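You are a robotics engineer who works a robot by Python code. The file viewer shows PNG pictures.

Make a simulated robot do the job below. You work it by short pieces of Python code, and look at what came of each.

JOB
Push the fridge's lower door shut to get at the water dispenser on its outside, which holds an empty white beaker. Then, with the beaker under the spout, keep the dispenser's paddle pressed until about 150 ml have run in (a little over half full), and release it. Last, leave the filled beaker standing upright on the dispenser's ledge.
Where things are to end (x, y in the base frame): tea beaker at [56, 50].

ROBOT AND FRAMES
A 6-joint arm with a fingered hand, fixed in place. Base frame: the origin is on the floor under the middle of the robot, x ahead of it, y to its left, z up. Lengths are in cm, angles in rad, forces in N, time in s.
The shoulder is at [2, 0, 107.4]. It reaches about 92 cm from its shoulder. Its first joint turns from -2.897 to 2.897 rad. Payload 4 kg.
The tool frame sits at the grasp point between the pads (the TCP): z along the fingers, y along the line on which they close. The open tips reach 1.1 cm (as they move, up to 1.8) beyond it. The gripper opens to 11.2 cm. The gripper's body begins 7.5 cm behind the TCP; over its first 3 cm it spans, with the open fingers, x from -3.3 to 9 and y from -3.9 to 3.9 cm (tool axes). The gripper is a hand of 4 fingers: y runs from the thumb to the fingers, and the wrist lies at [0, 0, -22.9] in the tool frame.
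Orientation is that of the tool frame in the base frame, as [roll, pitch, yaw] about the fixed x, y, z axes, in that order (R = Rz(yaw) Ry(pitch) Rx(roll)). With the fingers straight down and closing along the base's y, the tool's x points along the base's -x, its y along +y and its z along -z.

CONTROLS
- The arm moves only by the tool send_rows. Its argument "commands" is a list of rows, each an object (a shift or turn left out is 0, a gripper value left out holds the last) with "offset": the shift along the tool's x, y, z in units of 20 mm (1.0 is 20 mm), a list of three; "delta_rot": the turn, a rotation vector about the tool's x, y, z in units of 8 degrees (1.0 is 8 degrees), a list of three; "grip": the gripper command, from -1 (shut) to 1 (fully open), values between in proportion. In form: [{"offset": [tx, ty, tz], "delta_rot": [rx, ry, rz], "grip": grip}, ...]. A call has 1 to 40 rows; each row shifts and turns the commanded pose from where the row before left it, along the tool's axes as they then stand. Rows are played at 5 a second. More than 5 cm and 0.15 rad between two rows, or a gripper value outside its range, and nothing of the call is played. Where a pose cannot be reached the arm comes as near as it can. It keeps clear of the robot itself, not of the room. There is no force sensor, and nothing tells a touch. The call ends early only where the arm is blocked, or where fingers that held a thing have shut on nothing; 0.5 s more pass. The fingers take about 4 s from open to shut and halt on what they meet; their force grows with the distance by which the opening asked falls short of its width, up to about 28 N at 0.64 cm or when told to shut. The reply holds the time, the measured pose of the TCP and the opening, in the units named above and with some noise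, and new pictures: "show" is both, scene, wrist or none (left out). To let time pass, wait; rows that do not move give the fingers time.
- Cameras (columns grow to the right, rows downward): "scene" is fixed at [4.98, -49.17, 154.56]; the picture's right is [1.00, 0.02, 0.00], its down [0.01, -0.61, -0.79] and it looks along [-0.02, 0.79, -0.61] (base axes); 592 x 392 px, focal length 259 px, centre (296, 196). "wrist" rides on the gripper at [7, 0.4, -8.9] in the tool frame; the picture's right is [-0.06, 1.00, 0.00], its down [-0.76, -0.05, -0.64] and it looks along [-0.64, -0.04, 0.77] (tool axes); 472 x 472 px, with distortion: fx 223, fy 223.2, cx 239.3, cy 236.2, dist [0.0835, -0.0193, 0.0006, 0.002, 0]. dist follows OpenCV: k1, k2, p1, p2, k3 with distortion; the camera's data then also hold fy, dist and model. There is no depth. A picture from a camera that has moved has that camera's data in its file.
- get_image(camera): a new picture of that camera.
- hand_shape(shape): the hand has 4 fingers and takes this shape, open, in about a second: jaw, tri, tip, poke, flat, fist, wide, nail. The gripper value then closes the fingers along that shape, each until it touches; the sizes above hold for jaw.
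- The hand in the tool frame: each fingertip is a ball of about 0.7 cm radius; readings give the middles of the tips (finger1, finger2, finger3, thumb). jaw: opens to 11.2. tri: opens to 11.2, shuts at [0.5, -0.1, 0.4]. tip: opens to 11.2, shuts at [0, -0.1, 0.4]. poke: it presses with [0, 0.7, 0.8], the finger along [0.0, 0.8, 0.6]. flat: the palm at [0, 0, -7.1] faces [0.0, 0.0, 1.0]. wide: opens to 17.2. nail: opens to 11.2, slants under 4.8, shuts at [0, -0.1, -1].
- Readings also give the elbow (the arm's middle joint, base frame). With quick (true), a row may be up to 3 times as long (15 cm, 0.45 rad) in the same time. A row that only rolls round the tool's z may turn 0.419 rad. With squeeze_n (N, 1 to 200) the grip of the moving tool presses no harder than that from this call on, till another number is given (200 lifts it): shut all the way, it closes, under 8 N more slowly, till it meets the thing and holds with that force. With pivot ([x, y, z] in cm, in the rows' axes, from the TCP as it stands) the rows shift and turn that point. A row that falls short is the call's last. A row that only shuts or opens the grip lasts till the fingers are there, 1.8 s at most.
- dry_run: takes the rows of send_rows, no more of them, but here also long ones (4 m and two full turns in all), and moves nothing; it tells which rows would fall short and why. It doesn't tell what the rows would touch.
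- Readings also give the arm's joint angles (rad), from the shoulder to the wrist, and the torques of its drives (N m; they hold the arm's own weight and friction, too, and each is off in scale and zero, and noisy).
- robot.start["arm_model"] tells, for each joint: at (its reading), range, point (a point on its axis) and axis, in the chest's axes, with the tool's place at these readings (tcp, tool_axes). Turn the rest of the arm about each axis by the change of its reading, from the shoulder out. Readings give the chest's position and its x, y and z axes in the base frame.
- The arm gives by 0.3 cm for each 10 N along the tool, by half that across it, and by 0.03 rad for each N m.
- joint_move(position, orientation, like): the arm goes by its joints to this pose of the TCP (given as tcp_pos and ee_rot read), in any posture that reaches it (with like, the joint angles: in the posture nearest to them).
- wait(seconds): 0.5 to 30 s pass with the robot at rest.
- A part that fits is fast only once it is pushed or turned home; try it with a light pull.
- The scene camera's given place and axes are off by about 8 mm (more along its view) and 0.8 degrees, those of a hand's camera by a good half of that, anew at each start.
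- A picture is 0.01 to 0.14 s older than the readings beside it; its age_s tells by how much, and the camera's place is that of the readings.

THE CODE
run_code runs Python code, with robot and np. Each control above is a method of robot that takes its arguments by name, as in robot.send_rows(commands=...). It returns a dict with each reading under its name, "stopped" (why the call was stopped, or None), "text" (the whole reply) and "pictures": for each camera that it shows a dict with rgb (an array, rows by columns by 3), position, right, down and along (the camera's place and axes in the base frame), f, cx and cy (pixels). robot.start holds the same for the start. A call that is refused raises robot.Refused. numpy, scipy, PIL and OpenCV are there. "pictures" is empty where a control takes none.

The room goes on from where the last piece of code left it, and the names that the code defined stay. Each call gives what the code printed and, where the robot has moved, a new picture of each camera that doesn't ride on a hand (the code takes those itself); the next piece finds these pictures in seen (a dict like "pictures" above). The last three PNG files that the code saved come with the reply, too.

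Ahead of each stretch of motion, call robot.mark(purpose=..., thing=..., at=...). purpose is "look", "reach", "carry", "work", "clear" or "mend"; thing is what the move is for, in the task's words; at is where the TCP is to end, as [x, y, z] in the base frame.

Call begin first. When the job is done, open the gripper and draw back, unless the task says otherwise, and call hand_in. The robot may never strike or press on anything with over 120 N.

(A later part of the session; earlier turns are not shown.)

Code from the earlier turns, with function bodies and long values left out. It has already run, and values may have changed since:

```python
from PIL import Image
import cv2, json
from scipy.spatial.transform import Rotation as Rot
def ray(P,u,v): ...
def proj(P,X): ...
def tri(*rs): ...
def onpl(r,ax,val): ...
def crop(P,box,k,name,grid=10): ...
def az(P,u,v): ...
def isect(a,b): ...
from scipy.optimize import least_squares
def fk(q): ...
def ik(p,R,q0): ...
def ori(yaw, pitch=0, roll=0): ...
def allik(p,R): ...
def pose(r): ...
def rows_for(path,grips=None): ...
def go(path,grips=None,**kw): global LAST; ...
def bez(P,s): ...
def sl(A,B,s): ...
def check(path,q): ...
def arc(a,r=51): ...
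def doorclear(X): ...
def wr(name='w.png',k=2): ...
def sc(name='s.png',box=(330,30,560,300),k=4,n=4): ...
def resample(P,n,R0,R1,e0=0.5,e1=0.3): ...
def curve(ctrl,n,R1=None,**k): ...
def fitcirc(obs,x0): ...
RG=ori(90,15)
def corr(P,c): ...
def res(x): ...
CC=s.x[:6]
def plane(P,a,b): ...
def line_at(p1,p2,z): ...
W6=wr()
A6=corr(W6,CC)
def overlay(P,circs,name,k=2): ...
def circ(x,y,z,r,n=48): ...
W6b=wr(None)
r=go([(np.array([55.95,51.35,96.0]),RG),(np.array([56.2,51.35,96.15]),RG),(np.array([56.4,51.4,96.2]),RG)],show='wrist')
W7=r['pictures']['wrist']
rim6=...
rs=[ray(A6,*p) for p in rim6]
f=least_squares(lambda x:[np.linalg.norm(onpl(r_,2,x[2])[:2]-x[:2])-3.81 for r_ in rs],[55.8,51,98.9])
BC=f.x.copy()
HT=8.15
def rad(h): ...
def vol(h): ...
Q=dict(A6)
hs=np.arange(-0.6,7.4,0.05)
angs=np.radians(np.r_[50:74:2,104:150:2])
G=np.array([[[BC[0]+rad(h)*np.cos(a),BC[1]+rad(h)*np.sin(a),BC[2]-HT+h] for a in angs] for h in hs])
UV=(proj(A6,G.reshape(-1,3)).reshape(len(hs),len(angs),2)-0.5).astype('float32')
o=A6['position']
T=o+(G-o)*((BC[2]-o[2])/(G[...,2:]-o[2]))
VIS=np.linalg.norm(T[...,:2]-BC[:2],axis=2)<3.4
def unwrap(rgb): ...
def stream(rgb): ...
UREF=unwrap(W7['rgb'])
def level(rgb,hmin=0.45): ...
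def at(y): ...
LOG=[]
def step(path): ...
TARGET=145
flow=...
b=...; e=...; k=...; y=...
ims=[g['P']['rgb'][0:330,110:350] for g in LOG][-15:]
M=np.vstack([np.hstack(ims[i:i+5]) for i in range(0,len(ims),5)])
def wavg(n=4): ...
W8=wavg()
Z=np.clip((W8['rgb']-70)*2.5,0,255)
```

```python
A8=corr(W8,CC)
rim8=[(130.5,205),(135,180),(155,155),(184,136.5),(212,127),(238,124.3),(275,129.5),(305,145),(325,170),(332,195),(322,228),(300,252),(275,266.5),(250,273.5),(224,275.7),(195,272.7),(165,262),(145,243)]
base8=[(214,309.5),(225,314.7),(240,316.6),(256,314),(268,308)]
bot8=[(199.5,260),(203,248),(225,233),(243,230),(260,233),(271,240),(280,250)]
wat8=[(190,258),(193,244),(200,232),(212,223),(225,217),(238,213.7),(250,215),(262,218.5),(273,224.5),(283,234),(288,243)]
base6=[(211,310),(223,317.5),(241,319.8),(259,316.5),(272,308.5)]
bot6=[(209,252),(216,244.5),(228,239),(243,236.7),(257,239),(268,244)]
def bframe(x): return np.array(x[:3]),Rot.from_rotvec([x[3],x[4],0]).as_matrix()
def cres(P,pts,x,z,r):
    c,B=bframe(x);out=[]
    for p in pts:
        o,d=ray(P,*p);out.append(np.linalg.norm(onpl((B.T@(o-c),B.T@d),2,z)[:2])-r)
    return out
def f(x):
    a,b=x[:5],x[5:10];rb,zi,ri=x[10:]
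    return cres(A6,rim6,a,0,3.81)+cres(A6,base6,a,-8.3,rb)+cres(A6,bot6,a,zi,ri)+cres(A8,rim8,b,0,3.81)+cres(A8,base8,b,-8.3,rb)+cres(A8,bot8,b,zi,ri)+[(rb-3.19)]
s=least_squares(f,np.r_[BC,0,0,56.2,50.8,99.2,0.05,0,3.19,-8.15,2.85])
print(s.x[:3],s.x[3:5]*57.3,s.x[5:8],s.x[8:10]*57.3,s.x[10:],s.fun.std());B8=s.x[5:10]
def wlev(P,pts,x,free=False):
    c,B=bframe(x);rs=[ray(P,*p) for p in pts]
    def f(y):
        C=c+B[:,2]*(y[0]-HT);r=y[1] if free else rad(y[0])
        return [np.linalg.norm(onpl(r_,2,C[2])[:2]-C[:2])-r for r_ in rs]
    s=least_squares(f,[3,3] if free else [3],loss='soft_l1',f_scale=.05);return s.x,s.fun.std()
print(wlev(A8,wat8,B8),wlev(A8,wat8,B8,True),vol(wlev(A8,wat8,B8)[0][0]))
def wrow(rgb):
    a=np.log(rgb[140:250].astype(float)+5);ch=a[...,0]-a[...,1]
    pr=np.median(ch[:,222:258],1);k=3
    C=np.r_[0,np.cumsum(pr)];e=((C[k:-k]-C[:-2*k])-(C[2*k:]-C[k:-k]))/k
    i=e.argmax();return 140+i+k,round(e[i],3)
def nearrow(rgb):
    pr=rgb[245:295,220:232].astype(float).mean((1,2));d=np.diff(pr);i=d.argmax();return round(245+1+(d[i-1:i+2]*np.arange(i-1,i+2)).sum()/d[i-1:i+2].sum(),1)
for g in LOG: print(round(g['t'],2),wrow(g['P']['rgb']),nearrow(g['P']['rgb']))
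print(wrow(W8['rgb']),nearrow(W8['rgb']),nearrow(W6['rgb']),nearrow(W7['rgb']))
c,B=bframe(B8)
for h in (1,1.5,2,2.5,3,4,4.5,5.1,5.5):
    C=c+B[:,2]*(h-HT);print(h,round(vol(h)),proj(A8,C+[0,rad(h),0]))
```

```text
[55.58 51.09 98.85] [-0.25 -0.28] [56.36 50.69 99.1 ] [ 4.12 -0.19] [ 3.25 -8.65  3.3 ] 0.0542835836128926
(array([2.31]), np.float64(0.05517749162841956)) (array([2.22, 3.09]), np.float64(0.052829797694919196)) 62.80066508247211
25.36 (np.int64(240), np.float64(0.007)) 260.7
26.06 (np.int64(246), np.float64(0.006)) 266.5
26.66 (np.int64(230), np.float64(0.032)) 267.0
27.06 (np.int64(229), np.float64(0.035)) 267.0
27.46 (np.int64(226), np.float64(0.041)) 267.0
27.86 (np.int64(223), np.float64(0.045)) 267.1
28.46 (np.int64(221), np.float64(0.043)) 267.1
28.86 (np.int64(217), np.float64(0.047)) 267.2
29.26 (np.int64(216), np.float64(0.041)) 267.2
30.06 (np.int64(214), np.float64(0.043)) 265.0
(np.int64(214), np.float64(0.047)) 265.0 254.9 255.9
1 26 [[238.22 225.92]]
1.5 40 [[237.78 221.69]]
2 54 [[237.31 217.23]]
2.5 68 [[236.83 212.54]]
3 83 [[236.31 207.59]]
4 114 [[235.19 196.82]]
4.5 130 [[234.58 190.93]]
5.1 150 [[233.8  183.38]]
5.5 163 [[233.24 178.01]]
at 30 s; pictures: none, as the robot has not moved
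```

```python
def camB(P): return np.stack([P['right'],P['down'],P['along']],1)
def incam(P,x):
    c,B=bframe(x);M=camB(P);return np.r_[M.T@(c-P['position']),M.T@B[:,2]]
I6,I8=incam(A6,s.x[:5]),incam(A8,B8)
HH=np.linspace(0,8,33)
def measure(P):
    A=corr(P,CC);nr=nearrow(P['rgb']);row,cf=wrow(P['rgb'])
    I=I6+(I8-I6)*(np.clip(nr,255,280)-254.9)/10.1;M=camB(A);c=A['position']+M@I[:3];ax=M@I[3:]
    pts=c+np.outer(HH-HT,ax)+np.outer(rad(HH),[0,1,0]);v=proj(A,pts)[:,1]
    h=np.interp(row-0.3,v[::-1],HH[::-1]);return vol(h),h,cf,nr,np.degrees(-ax[1])
print(measure(W8))
R2=ori(90,19.3)
def at2(y): return (np.array([56.45,y,96.25]),R2)
L2=[]
def step2(path):
    r=go(path,show='wrist');P=r['pictures']['wrist'];m=measure(P)
    e=dict(t=r['time']-P['age_s'],now=r['time'],V=m[0],c=m[2],P=P,r=r);L2.append(e);print('     ',np.array(m));return e
robot.mark(purpose='work',thing="dispenser's paddle",at=[56.45,52.0,96.25])
e=step2([(np.array([56.45,51.55,96.25]),ori(90,17.5)),at2(51.85),at2(51.98)]);t_on=e['now']-0.4;n=0
while True:
    e=step2([at2(51.98)]*(2 if e['V']<115 else 1))
    good=[g for g in L2 if g['c']>0.02 and g['V']>55][-5:]
    if len(good)>=3:
        k,b=np.polyfit([g['t'] for g in good],[g['V'] for g in good],1)
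        left=(149-b)/max(k,1)-e['now']-0.3;print('      rate %.1f left %.2f'%(k,left))
        if left<0.55: n=max(0,int(round(left/0.2)));break
    if e['now']-t_on>6.3 or e['V']>150: break
e=step2([at2(51.98)]*n+[at2(51.3),at2(51.05)])
W9=wavg();print(measure(W9));crop(W9,(120,110,350,330),5,'b.png')
ims=[g['P']['rgb'][0:330,110:350] for g in L2][-15:]
while len(ims)%5: ims.append(ims[0]*0)
M=np.vstack([np.hstack(ims[i:i+5]) for i in range(0,len(ims),5)])
Image.fromarray(M).resize((int(M.shape[1]*1.5),int(M.shape[0]*1.5))).save('a.png')
_=wr()
```

```text
(np.float64(64.80599533737013), np.float64(2.3779148785890967), np.float64(0.047), np.float64(265.0), np.float64(4.120411791237011))
t 31.1 stopped None tcp [56.39 51.94 96.12] err [-0.06 -0.04 -0.13] [-0.17 -0.03 -0.02] open 5.91 tq [-1.15, -26.24, -0.2, -6.07, -1.27, -1.29, -0.06]
      [ 63.4    2.33   0.04 273.5    3.53]
t 31.7 stopped None tcp [56.38 51.96 96.12] err [-0.07 -0.02 -0.13] [ 0.    0.01 -0.07] open 5.92 tq [-1.32, -26.25, -0.31, -6.29, -1.44, -1.23, -0.05]
      [ 66.41   2.43   0.05 273.9    3.72]
t 32.3 stopped None tcp [56.37 51.96 96.12] err [-0.08 -0.02 -0.13] [ 0.    0.01 -0.07] open 5.92 tq [-1.27, -26.22, -0.3, -6.39, -1.4, -1.24, -0.04]
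      [ 76.03   2.76   0.04 273.9    3.72]
      rate 10.5 left 6.70
t 32.9 stopped None tcp [56.37 51.96 96.12] err [-0.08 -0.02 -0.13] [ 0.    0.01 -0.07] open 5.92 tq [-1.22, -26.24, -0.26, -6.4, -1.39, -1.25, -0.06]
      [ 79.14   2.87   0.05 273.9    3.72]
      rate 9.5 left 6.97
t 33.5 stopped None tcp [56.37 51.96 96.12] err [-0.08 -0.02 -0.13] [ 0.    0.01 -0.07] open 5.92 tq [-1.08, -26.19, -0.14, -6.44, -1.41, -1.26, -0.06]
      [ 88.33   3.17   0.04 274.     3.77]
      rate 10.4 left 5.59
t 34.1 stopped None tcp [56.37 51.96 96.12] err [-0.08 -0.02 -0.13] [ 0.    0.01 -0.07] open 5.92 tq [-1.14, -26.21, -0.25, -6.32, -1.41, -1.28, -0.05]
      [ 94.38   3.37   0.04 274.1    3.81]
      rate 11.4 left 4.45
t 34.7 stopped None tcp [56.37 51.96 96.12] err [-0.08 -0.02 -0.13] [ 0.    0.01 -0.07] open 5.92 tq [-1.06, -26.32, -0.16, -6.44, -1.45, -1.27, -0.05]
      [100.39   3.57   0.05 274.1    3.81]
      rate 10.7 left 4.22
t 35.3 stopped None tcp [56.37 51.96 96.12] err [-0.08 -0.02 -0.13] [ 0.    0.01 -0.07] open 5.92 tq [-1.15, -26.3, -0.3, -6.44, -1.43, -1.28, -0.05]
      [112.15   3.94   0.05 274.1    3.81]
      rate 13.0 left 2.62
t 35.9 stopped None tcp [56.37 51.96 96.12] err [-0.08 -0.02 -0.13] [ 0.    0.01 -0.07] open 5.92 tq [-1.18, -26.28, -0.25, -6.44, -1.42, -1.28, -0.05]
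      [112.15   3.94   0.05 274.1    3.81]
      rate 10.9 left 2.82
t 36.5 stopped None tcp [56.37 51.96 96.12] err [-0.08 -0.02 -0.13] [ 0.    0.01 -0.07] open 5.92 tq [-1.17, -26.39, -0.2, -6.47, -1.42, -1.29, -0.04]
      [123.58   4.3    0.06 274.2    3.85]
      rate 11.7 left 1.92
t 36.9 stopped None tcp [56.37 51.96 96.12] err [-0.08 -0.02 -0.13] [ 0.    0.01 -0.07] open 5.92 tq [-1.08, -26.4, -0.3, -6.52, -1.44, -1.3, -0.03]
      [126.4    4.39   0.06 274.3    3.9 ]
      rate 11.3 left 1.62
t 37.5 stopped None tcp [56.37 51.96 96.12] err [-0.08 -0.02 -0.13] [ 0.    0.01 -0.07] open 5.92 tq [-1.14, -26.39, -0.31, -6.51, -1.44, -1.31, -0.04]
      [134.69   4.65   0.06 274.3    3.9 ]
      rate 11.0 left 1.07
t 38.4 stopped None tcp [56.43 51.01 96.19] err [-0.02 -0.04 -0.06] [-0.17 -0.03 -0.07] open 5.92 tq [0.05, -26.27, -0.23, -6.58, -1.33, -1.14, 0.01]
      [139.5    4.79   0.06 271.1    2.45]
(np.float64(139.50355823510424), np.float64(4.794820113906703), np.float64(0.062), np.float64(271.1), np.float64(2.4481232606800774))
at 38 s; pictures: scene, b.png, a.png, w.png
```

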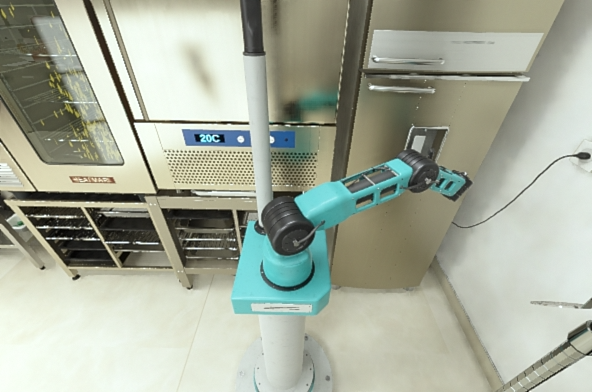

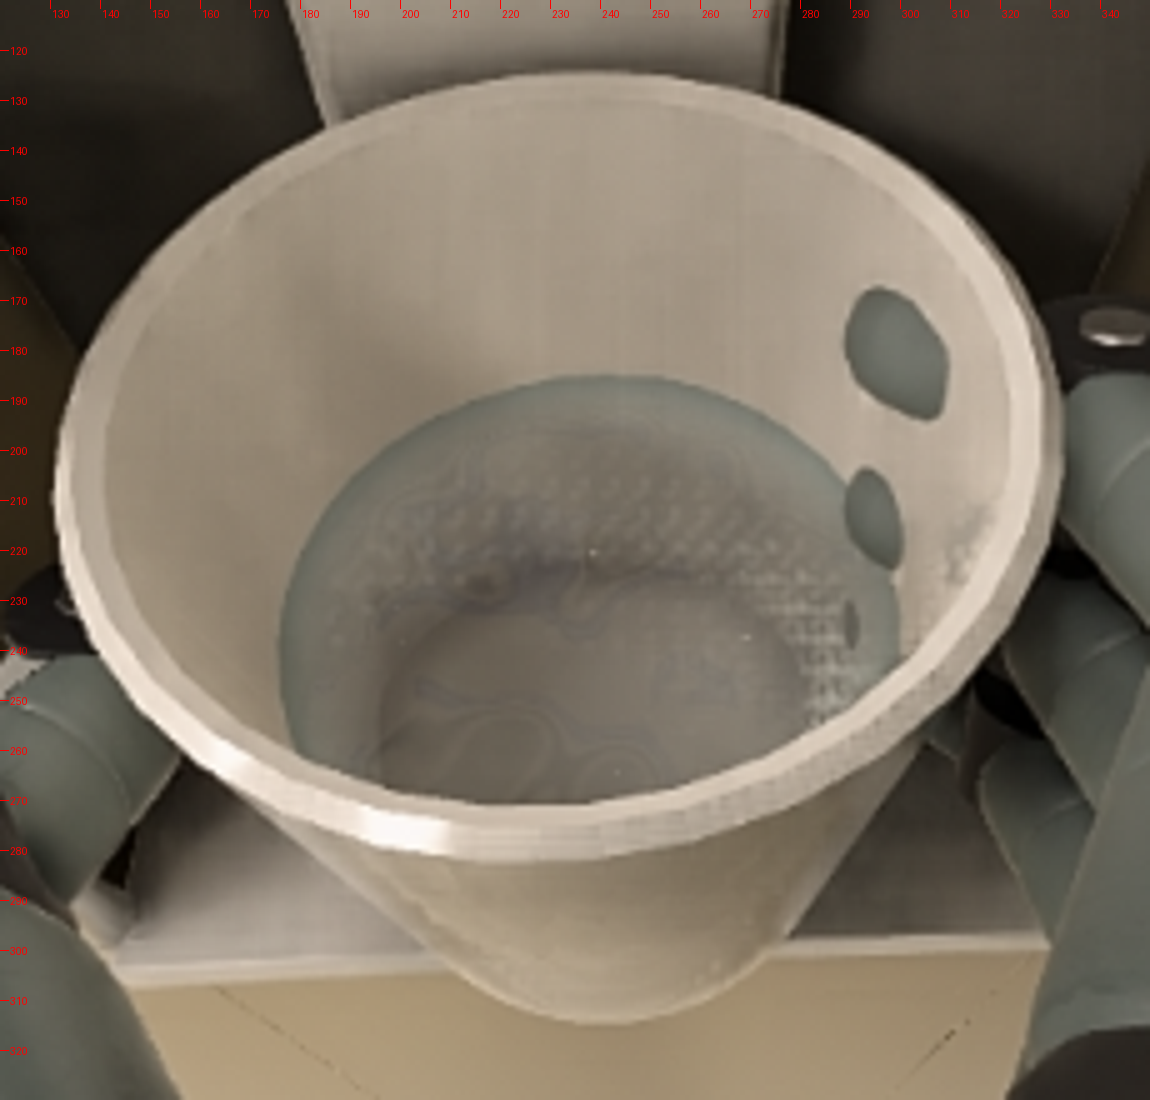

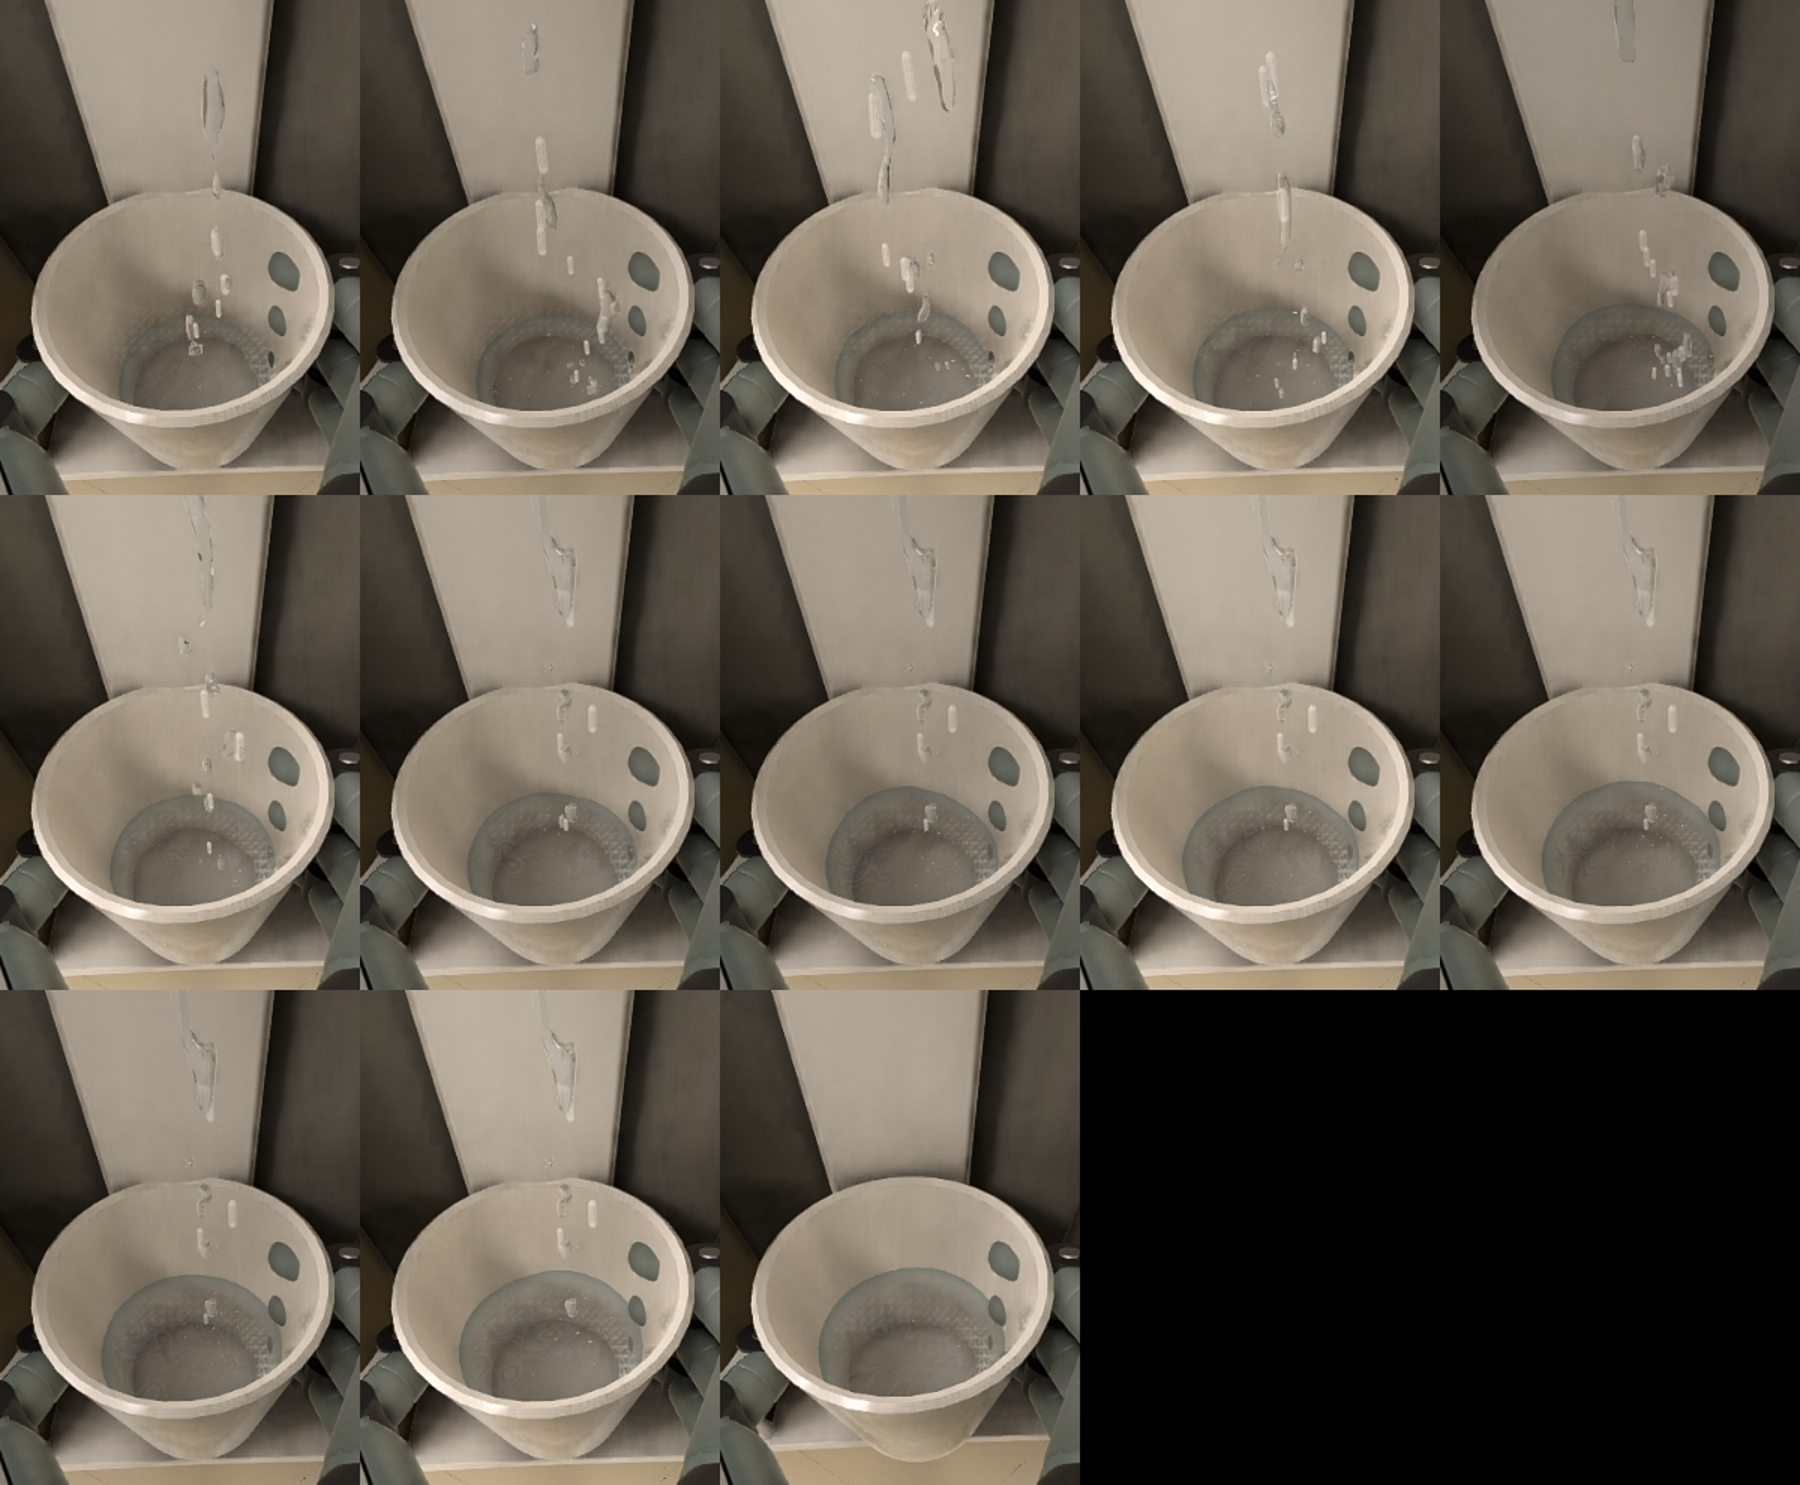

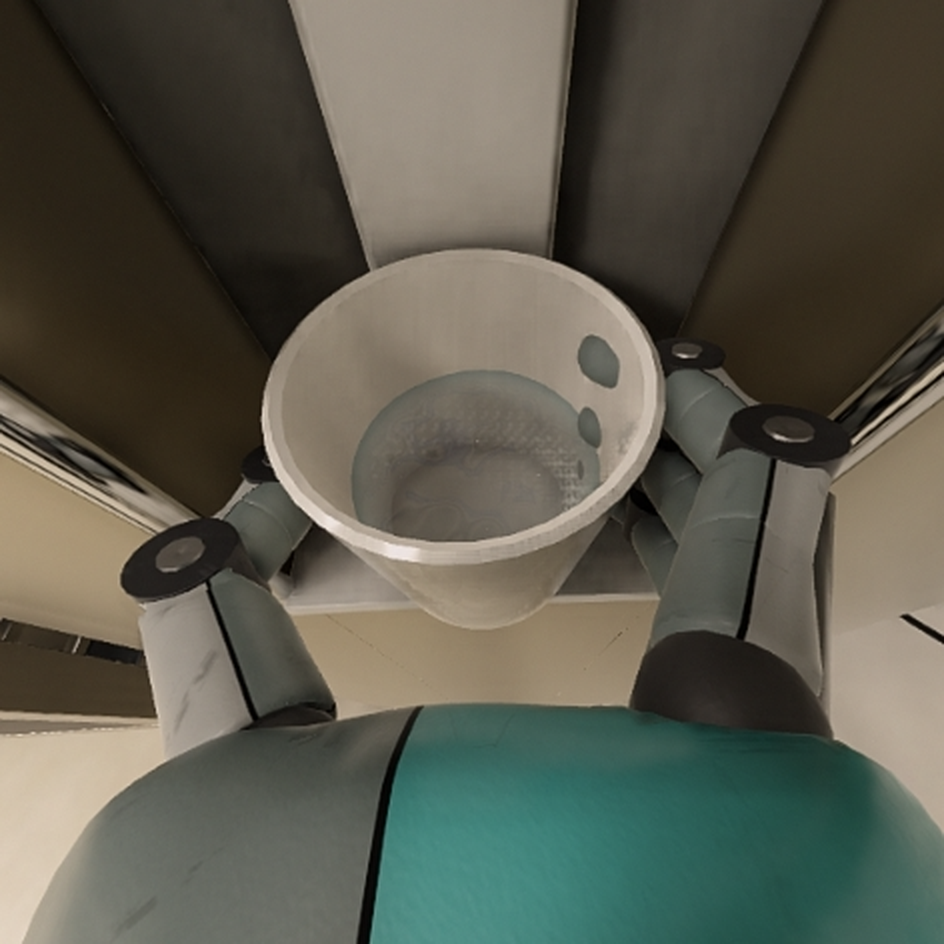

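```python
A9=corr(W9,CC)
rim9=[(130.5,208),(135,182),(155,155),(185,136),(212,127),(238,124.2),(276,129.6),(305,144.7),(326,171),(332.5,198),(323,230),(302,256),(278,271),(252,279.5),(226,282),(197,279),(166,267),(146,249)]
base9=[(212,305.5),(224,312.3),(240,314.7),(257,312),(271,304)]
wat9=[(175.5,240),(178.5,222),(190,204),(205,192.7),(222,186.5),(240,184.5),(258,186.7),(276,195),(288.5,206),(299,228),(300,240),(179,259)]
rb=s.x[10]
s9=least_squares(lambda b:cres(A9,rim9,b,0,3.81)+cres(A9,base9,b,-8.3,rb),B8);B9=s9.x
print(B9[:3],B9[3:]*57.3,s9.fun.std())
a=wlev(A9,wat9,B9);b=wlev(A9,wat9,B9,True);print(a,b,rad(b[0][0]),vol(a[0][0]),vol(b[0][0]))
c,B=bframe(B9);C=c+B[:,2]*(b[0][0]-HT)
overlay(A9,[circ(*C,b[0][1])],'a.png',3)
print('base centre',c-B[:,2]*8.72)
for g in LOG+L2: print(g['now'],g['r']['joint torques'][4:6],end=' | ')
```

```text
[56.21 50.57 99.11] [ 1.07 -0.26] 0.015475121647361374
(array([4.83]), np.float64(0.04352601867662143)) (array([4.88, 3.19]), np.float64(0.04000449613098494)) 3.239585445590513 140.53462545918822 142.46376484683356
base centre [56.25 50.73 90.39]
25.4 [-1.2, -1.22] | 26.1 [-1.16, -1.23] | 26.7 [-1.09, -1.04] | 27.1 [-1.14, -1.1] | 27.5 [-1.14, -1.07] | 27.9 [-1.16, -1.09] | 28.5 [-1.16, -1.1] | 28.9 [-1.17, -1.1] | 29.3 [-1.16, -1.12] | 30.1 [-1.3, -1.12] | 31.1 [-1.27, -1.29] | 31.7 [-1.44, -1.23] | 32.3 [-1.4, -1.24] | 32.9 [-1.39, -1.25] | 33.5 [-1.41, -1.26] | 34.1 [-1.41, -1.28] | 34.7 [-1.45, -1.27] | 35.3 [-1.43, -1.28] | 35.9 [-1.42, -1.28] | 36.5 [-1.42, -1.29] | 36.9 [-1.44, -1.3] | 37.5 [-1.44, -1.31] | 38.4 [-1.33, -1.14] |
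at 38 s; pictures: a.png
```

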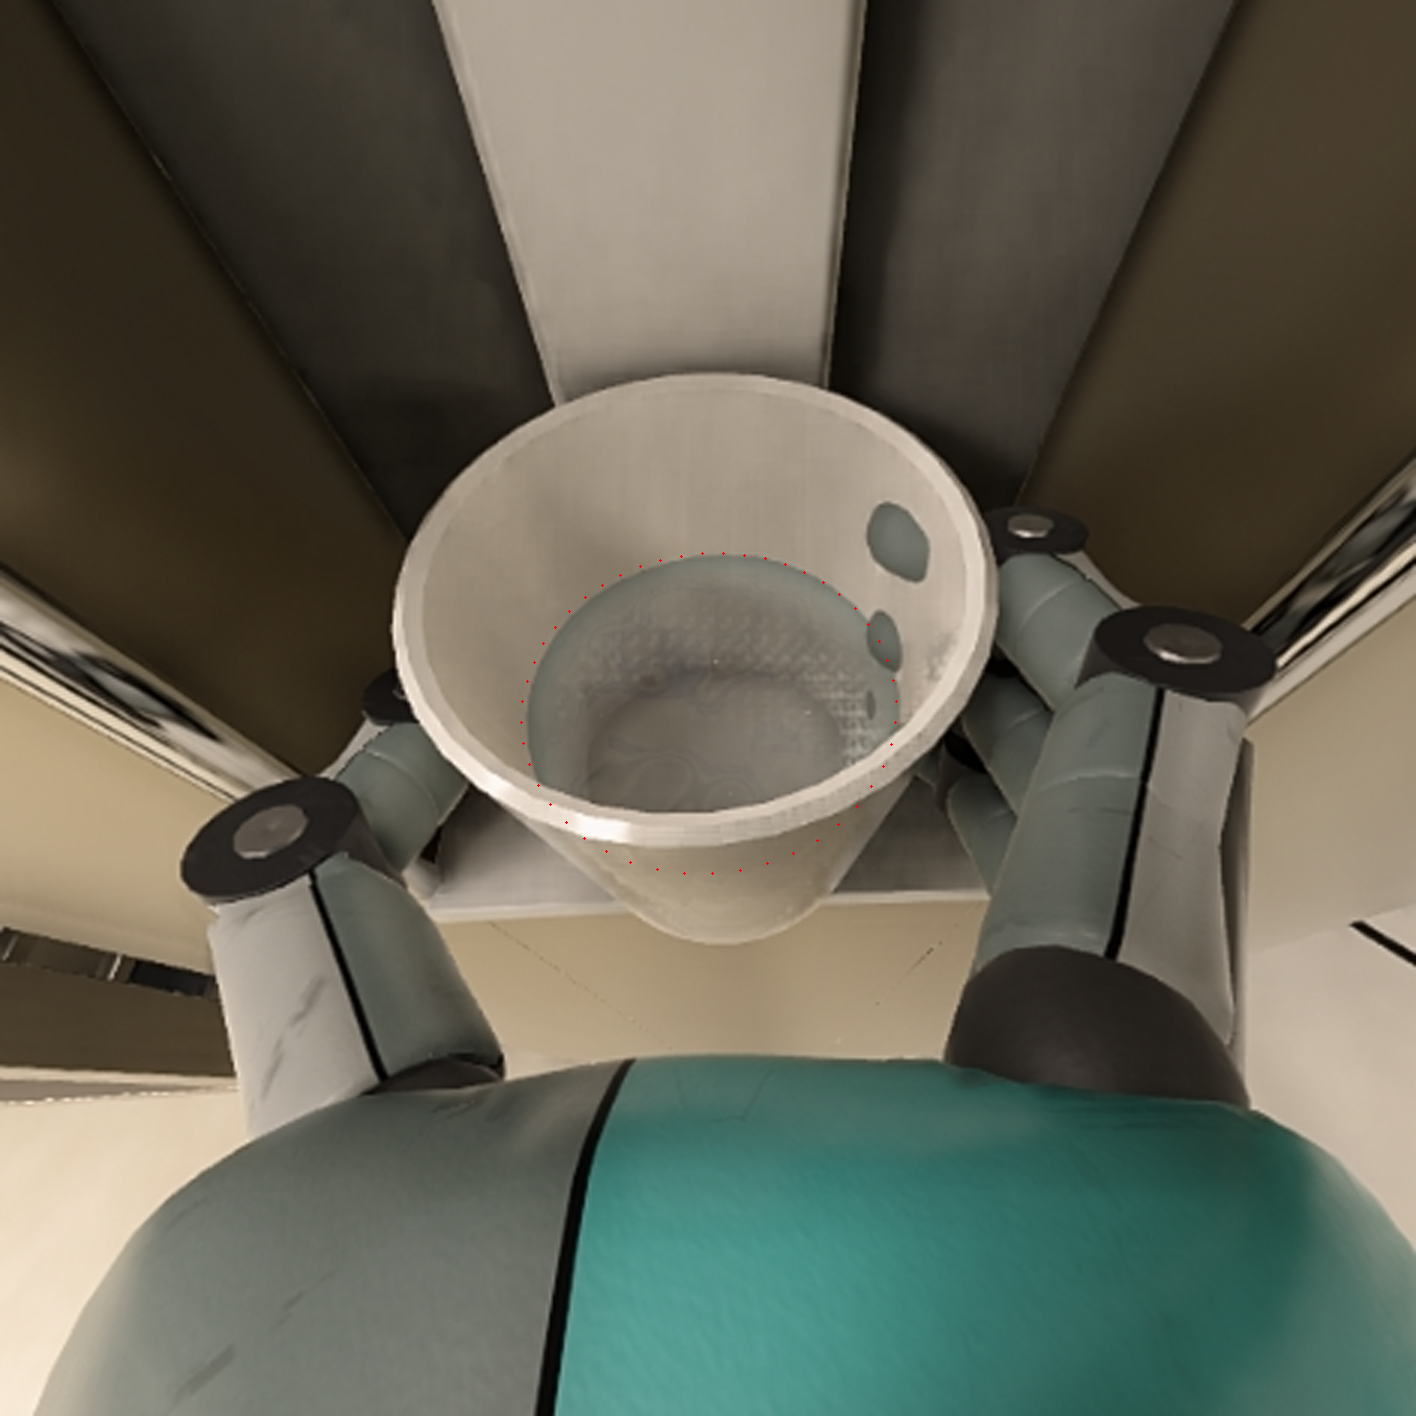

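```python
R3=ori(90,20.6);pS=np.array([56.35,51.12,95.9])
robot.mark(purpose='carry',thing="filled beaker onto the dispenser's ledge",at=pS.tolist())
r=go([(np.array([56.38,51.1,96.15]),ori(90,20.2)),(np.array([56.35,51.12,96.0]),R3),(pS,R3)],show='wrist')
print(measure(r['pictures']['wrist']))
robot.mark(purpose='clear',thing="filled beaker",at=pS.tolist())
r=go([(pS,R3)],[0.55],show='wrist');print(r['fingertips'])
W10=wr();print(measure(W10))
```

```text
t 39.4 stopped None tcp [56.37 51.18 95.96] err [0.02 0.06 0.06] [ 0.16 -0.05 -0.01] open 5.92 tq [-0.48, -25.64, -0.23, -6.57, -1.18, -1.31, -0.03]
(np.float64(140.27190721258066), np.float64(4.818214162295541), np.float64(0.061), np.float64(271.1), np.float64(1.3948684945243202))
t 41.0 stopped None tcp [56.37 51.2  95.95] err [0.02 0.08 0.05] [ 0.16 -0.05 -0.01] open 8.53 tq [-0.04, -23.78, -0.2, -5.4, -0.84, -0.67, -0.05]
[[1.95, 4.99, 0.47], [0.02, 4.87, 0.58], [-1.97, 4.83, 0.51], [-0.01, -5.1, 0.28]]
(np.float64(132.38248776760395), np.float64(4.576706837593484), np.float64(0.057), np.float64(271.4), np.float64(1.5153321658372365))
at 41 s; pictures: scene, w.png
```

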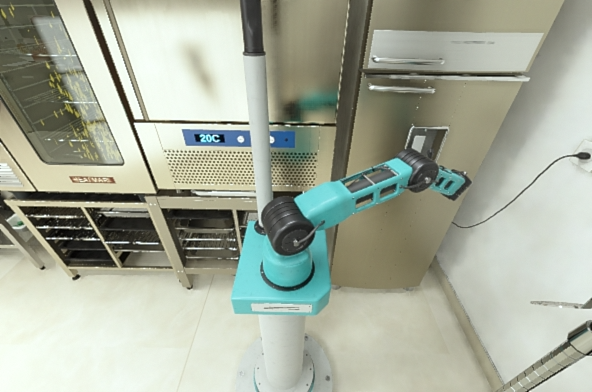

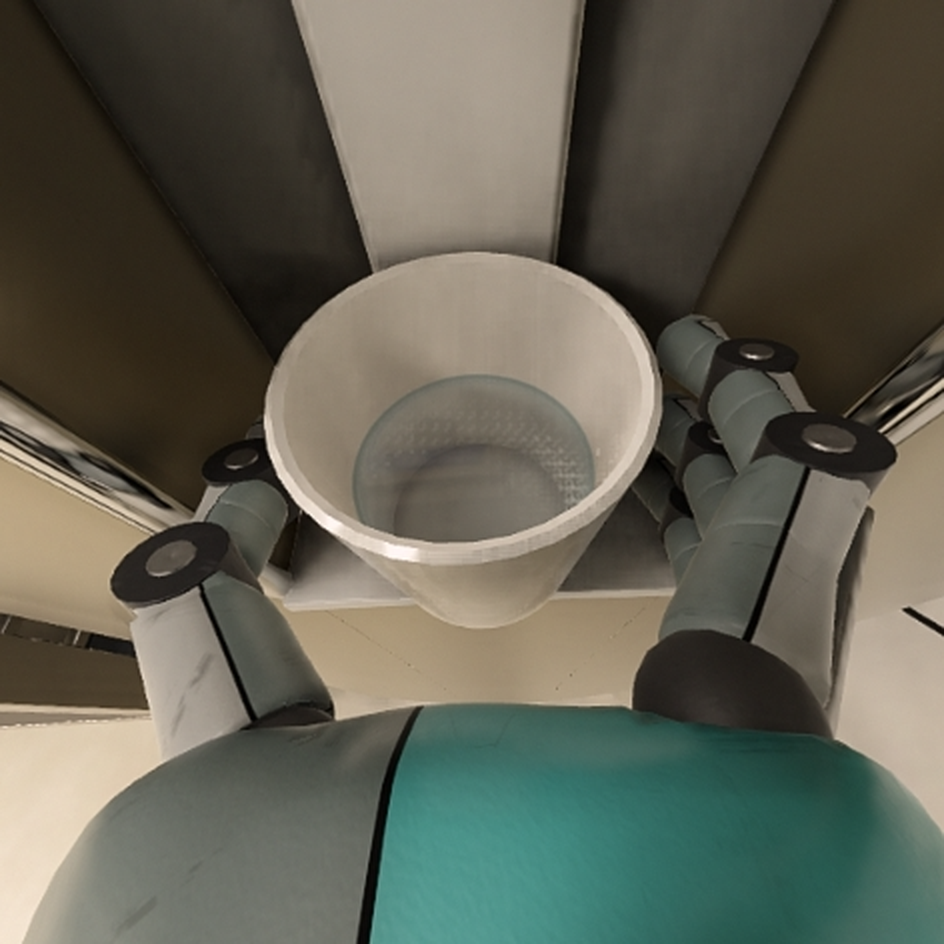

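```python
W10=wavg(6);A10=corr(W10,CC)
from scipy.ndimage import map_coordinates,gaussian_filter1d
def refine(img,pts,cen,sign,w=5):
    out=[]
    for p in pts:
        p=np.array(p,float);n=p-cen;n/=np.linalg.norm(n);t=np.arange(-w,w,0.1);tn=np.array([-n[1],n[0]])
        pr=np.mean([map_coordinates(img,((p+j*tn-0.5)[None]+t[:,None]*n)[:,::-1].T,order=1) for j in(-2,-1,0,1,2)],0)
        d=gaussian_filter1d(pr,5,order=1,mode='nearest');d=np.abs(d) if sign==0 else d*sign
        out.append(p+n*t[d.argmax()])
    return np.array(out)
for P,A in((W9,A9),(W10,A10)):
    g=P['rgb'].mean(2);ch=np.log(P['rgb'][...,0]+5)-np.log(P['rgb'][...,1]+5)
    rm=refine(g,[p for i,p in enumerate(rim9) if i not in(4,5)],[231,203],-1,4);bs=refine(g,base9,[240,275],0,3);wt=refine(ch,wat9,[238,238],1)
    f_=least_squares(lambda b:cres(A,rm,b,0,3.81)+cres(A,bs,b,-8.3,rb),B9,loss='soft_l1',f_scale=.03)
    a=wlev(A,wt,f_.x);b=wlev(A,wt,f_.x,True);print(f_.x[:3],f_.x[3:]*57.3,f_.fun.std(),a,b,vol(a[0][0]),vol(b[0][0]))
crop(W10,(120,110,350,330),5,'a.png')
```

```text
[56.23 50.57 99.07] [1.31 0.  ] 0.022155440421958494 (array([4.78]), np.float64(0.05463485660051022)) (array([4.83, 3.19]), np.float64(0.05237722869276315)) 138.89644906830566 140.5414839844684
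[56.16 50.69 98.84] [ 0.29 -0.05] 0.021400275112884806 (array([4.63]), np.float64(0.01570652002337271)) (array([4.67, 3.19]), np.float64(0.010453499405851937)) 134.02446976888533 135.41189691790373
at 41 s; pictures: a.png
```

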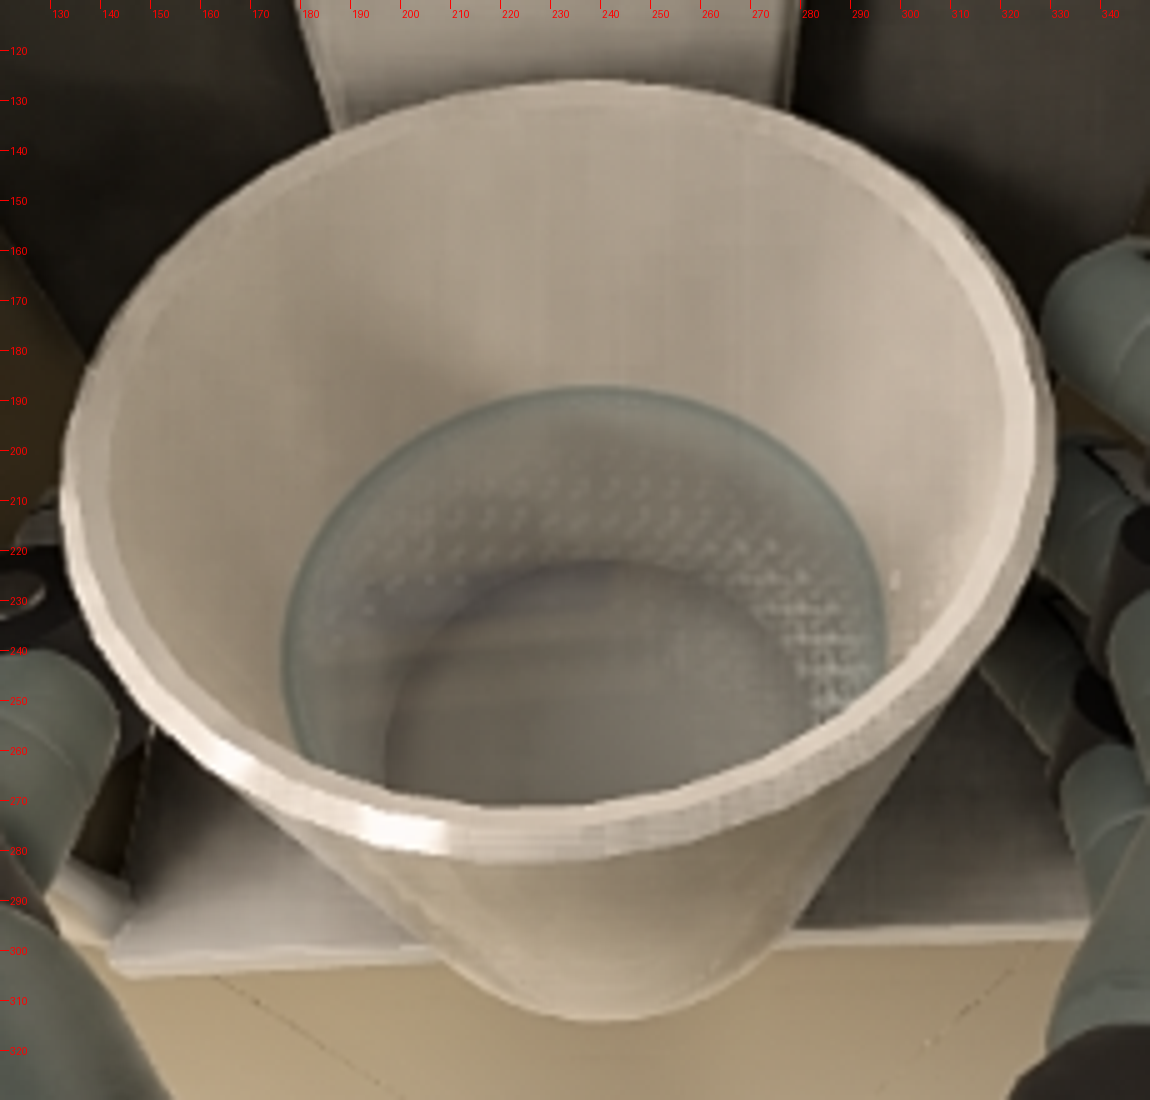

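```python
robot.mark(purpose='mend',thing="top up the beaker at the dispenser's paddle",at=[56.4,52.1,96.25])
r=go([(pS,R3)],[-1],squeeze_n=16,show='wrist');print(r['fingertips'])
n0=nearrow(r['pictures']['wrist']['rgb']);print(n0,wrow(r['pictures']['wrist']['rgb']))
assert r['opening']<6.6
def at3(y,z=96.25): return (np.array([56.4,y,z]),R3)
L3=[]
r=go([at3(51.25,96.2),at3(51.75),at3(52.12)],show='wrist');L3.append(r['pictures']['wrist'])
n1=nearrow(L3[-1]['rgb']);rimy=50.69+(r['tcp_pos'][1]-51.2)-(n1-271.4)*0.021
rate=float(np.clip(11.5+(rimy-51.45)*37,9,20));T=15/rate-0.2;n=int(np.clip(round((T-0.2)/0.2),1,6));print(n1,rimy,rate,n)
r=go([at3(52.12)]*n,show='wrist');L3.append(r['pictures']['wrist'])
r=go([at3(51.45),at3(51.2)],show='wrist');L3.append(r['pictures']['wrist'])
print([(nearrow(P['rgb']),wrow(P['rgb'])) for P in L3])
Image.fromarray(np.hstack([P['rgb'][0:330,110:350] for P in L3])).resize((1440,660)).save('a.png')
def fullfit(P,x0,h0):
    A=corr(P,CC);g=P['rgb'].mean(2);ch=np.log(P['rgb'][...,0]+5)-np.log(P['rgb'][...,1]+5);x=np.array(x0);h=h0
    for w in(6,4,3):
        c,B=bframe(x)
        def ring(z,r_,a): a=np.radians(a);return proj(A,c+np.stack([r_*np.cos(a),r_*np.sin(a),z+0*a],1)@B.T)
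        rm=refine(g,ring(0,3.81,np.r_[135:405:12]),proj(A,c)[0],-1,w);bs=refine(g,ring(-8.3,rb,np.r_[240:305:15]),proj(A,c-8.3*B[:,2])[0],0,3)
        f_=least_squares(lambda b:cres(A,rm,b,0,3.81)+cres(A,bs,b,-8.3,rb),x,loss='soft_l1',f_scale=.03);x=f_.x
        c,B=bframe(x);C=c+B[:,2]*(h-HT);wt=refine(ch,proj(A,circ(*C,rad(h),36)[:19]),proj(A,C)[0],1,w+1)
        a=wlev(A,wt,x);h=a[0][0]
    print(x[:3],x[3:]*57.3,f_.fun.std(),a,vol(h));overlay(A,[rm,bs,wt],'b.png',2);return x,h
W11=wavg();B11,h11=fullfit(W11,[56.2,50.5,99.1,0.055,0],5.15)
```

```text
t 43.2 stopped None tcp [56.34 51.22 95.92] err [-0.01  0.1   0.02] [ 0.33 -0.07 -0.01] open 5.87 tq [0.57, -24.36, -0.13, -5.77, -0.75, -0.86, -0.01]
[[1.93, 3.21, 0.36], [0.09, 3.23, 0.38], [-1.88, 3.5, 0.41], [0.02, -4.19, 0.2]]
273.2 (np.int64(188), np.float64(0.056))
t 44.3 stopped None tcp [56.41 51.99 96.1 ] err [ 0.01 -0.13 -0.15] [ 0.27 -0.05 -0.01] open 5.84 tq [-1.27, -26.4, -0.2, -7.09, -1.38, -1.51, 0.04]
279.5 51.3099 9.0 6
t 45.7 stopped None tcp [56.41 52.04 96.12] err [ 0.01 -0.08 -0.13] [ 0.39 -0.07 -0.01] open 5.85 tq [-1.04, -27.01, -0.26, -6.91, -1.4, -1.54, -0.02]
t 46.7 stopped None tcp [56.45 51.29 96.22] err [ 0.05  0.09 -0.03] [ 0.27 -0.03 -0.02] open 5.82 tq [0.32, -26.6, -0.25, -6.27, -1.31, -1.36, -0.08]
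[(np.float64(279.5), (np.int64(187), np.float64(0.061))), (np.float64(279.9), (np.int64(179), np.float64(0.045))), (np.float64(277.6), (np.int64(175), np.float64(0.062)))]
[56.23 50.68 99.08] [ 2.68 -0.61] 0.05432278742822348 (array([5.72]), np.float64(0.051542999285235515)) 170.68016129510588
Traceback (most recent call last):
  File "code27", line 25, in <module>
    W11=wavg();B11,h11=fullfit(W11,[56.2,50.5,99.1,0.055,0],5.15)
                       ~~~~~~~^^^^^^^^^^^^^^^^^^^^^^^^^^^^^^^^^^^
  File "code27", line 24, in fullfit
    print(x[:3],x[3:]*57.3,f_.fun.std(),a,vol(h));overlay(A,[rm,bs,wt],'b.png',2);return x,h
                                                  ~~~~~~~^^^^^^^^^^^^^^^^^^^^^^^^
  File "code17", line 9, in overlay
    for u,v in proj(P,C): cv2.circle(im,(int(u*k),int(v*k)),1,(255,0,0),-1)
               ~~~~^^^^^
  File "code2", line 12, in proj
    X=np.atleast_2d(X)-P['position']
      ~~~~~~~~~~~~~~~~^~~~~~~~~~~~~~
ValueError: operands could not be broadcast together with shapes (23,2) (3,)
at 47 s; pictures: scene, a.png
```

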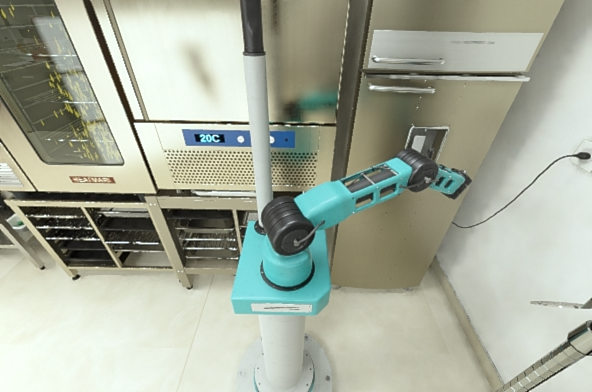

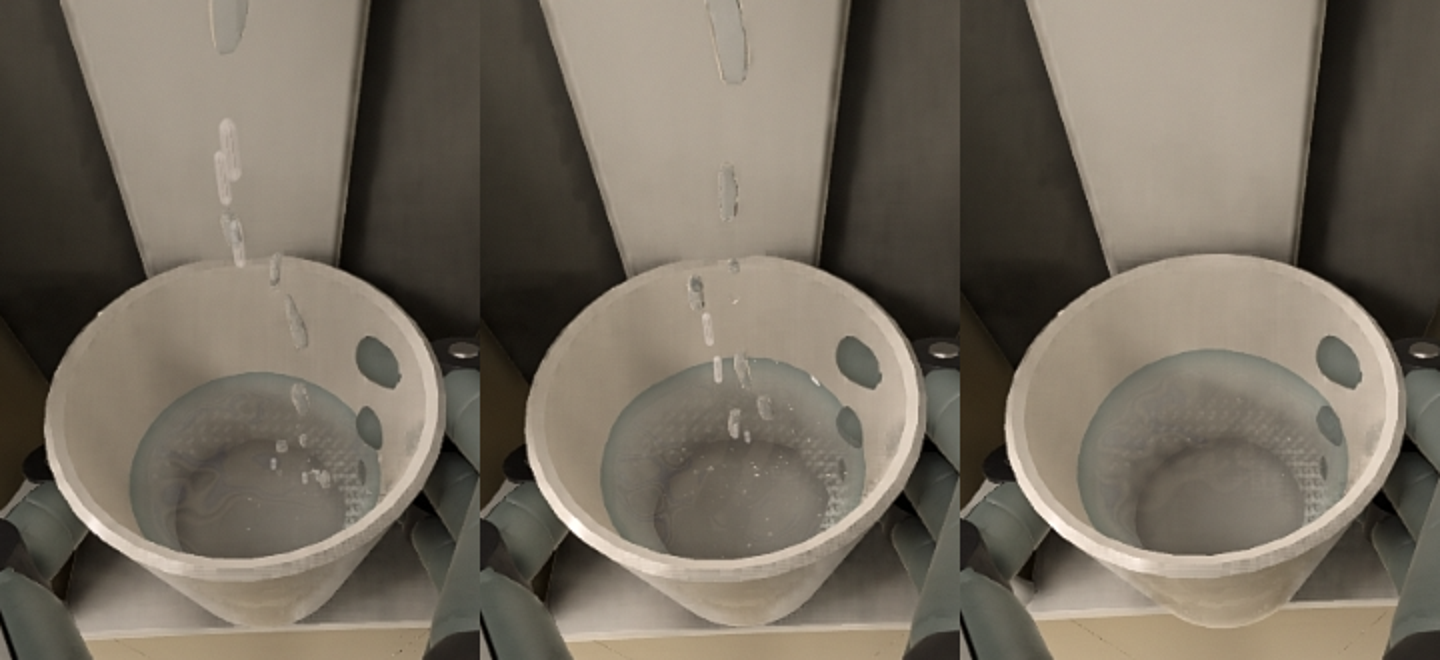

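```python
R4=ori(90,23.1);pS=np.array([56.35,51.03,95.9])
robot.mark(purpose='carry',thing="filled beaker onto the dispenser's ledge",at=pS.tolist())
r=go([(np.array([56.38,51.08,96.17]),ori(90,22.2)),(np.array([56.35,51.03,96.02]),R4),(pS,R4)],show='wrist')
print(nearrow(r['pictures']['wrist']['rgb']),wrow(r['pictures']['wrist']['rgb']))
robot.mark(purpose='clear',thing="filled beaker",at=pS.tolist())
r=go([(pS,R4)],[0.55]);print(r['fingertips'])
_ov=overlay
def overlay(*a,**k): pass
W12=wavg(6);B12,h12=fullfit(W12,[56.16,50.69,98.84,0.005,0],5.4)
print(nearrow(W12['rgb']),wrow(W12['rgb']))
fullfit(W10,[56.16,50.69,98.84,0.005,0],4.7)
overlay=_ov
crop(W12,(120,110,350,330),5,'a.png');_=wr()
```

```text
t 47.5 stopped None tcp [56.43 51.03 95.95] err [0.08 0.   0.05] [ 0.08 -0.15  0.01] open 5.82 tq [0.09, -26.24, -0.24, -6.03, -1.22, -1.18, -0.07]
279.0 (np.int64(174), np.float64(0.065))
t 48.7 stopped None tcp [56.46 51.05 96.  ] err [0.11 0.02 0.1 ] [-0.04 -0.15  0.01] open 8.53 tq [-0.02, -23.71, -0.28, -5.32, -0.8, -0.67, -0.02]
[[1.84, 4.96, 0.5], [0.01, 4.99, 0.49], [-1.96, 4.98, 0.53], [0.02, -5.1, 0.34]]
[56.34 50.65 98.97] [-0.48  0.27] 0.06417761417193199 (array([5.37]), np.float64(0.12830381178689185)) 158.76118964496098
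278.4 (np.int64(174), np.float64(0.06))
[56.16 50.69 98.83] [ 0.3  -0.03] 0.02508219959083499 (array([4.64]), np.float64(0.014157050294741746)) 134.47465231134694
at 49 s; pictures: scene, a.png, w.png
```

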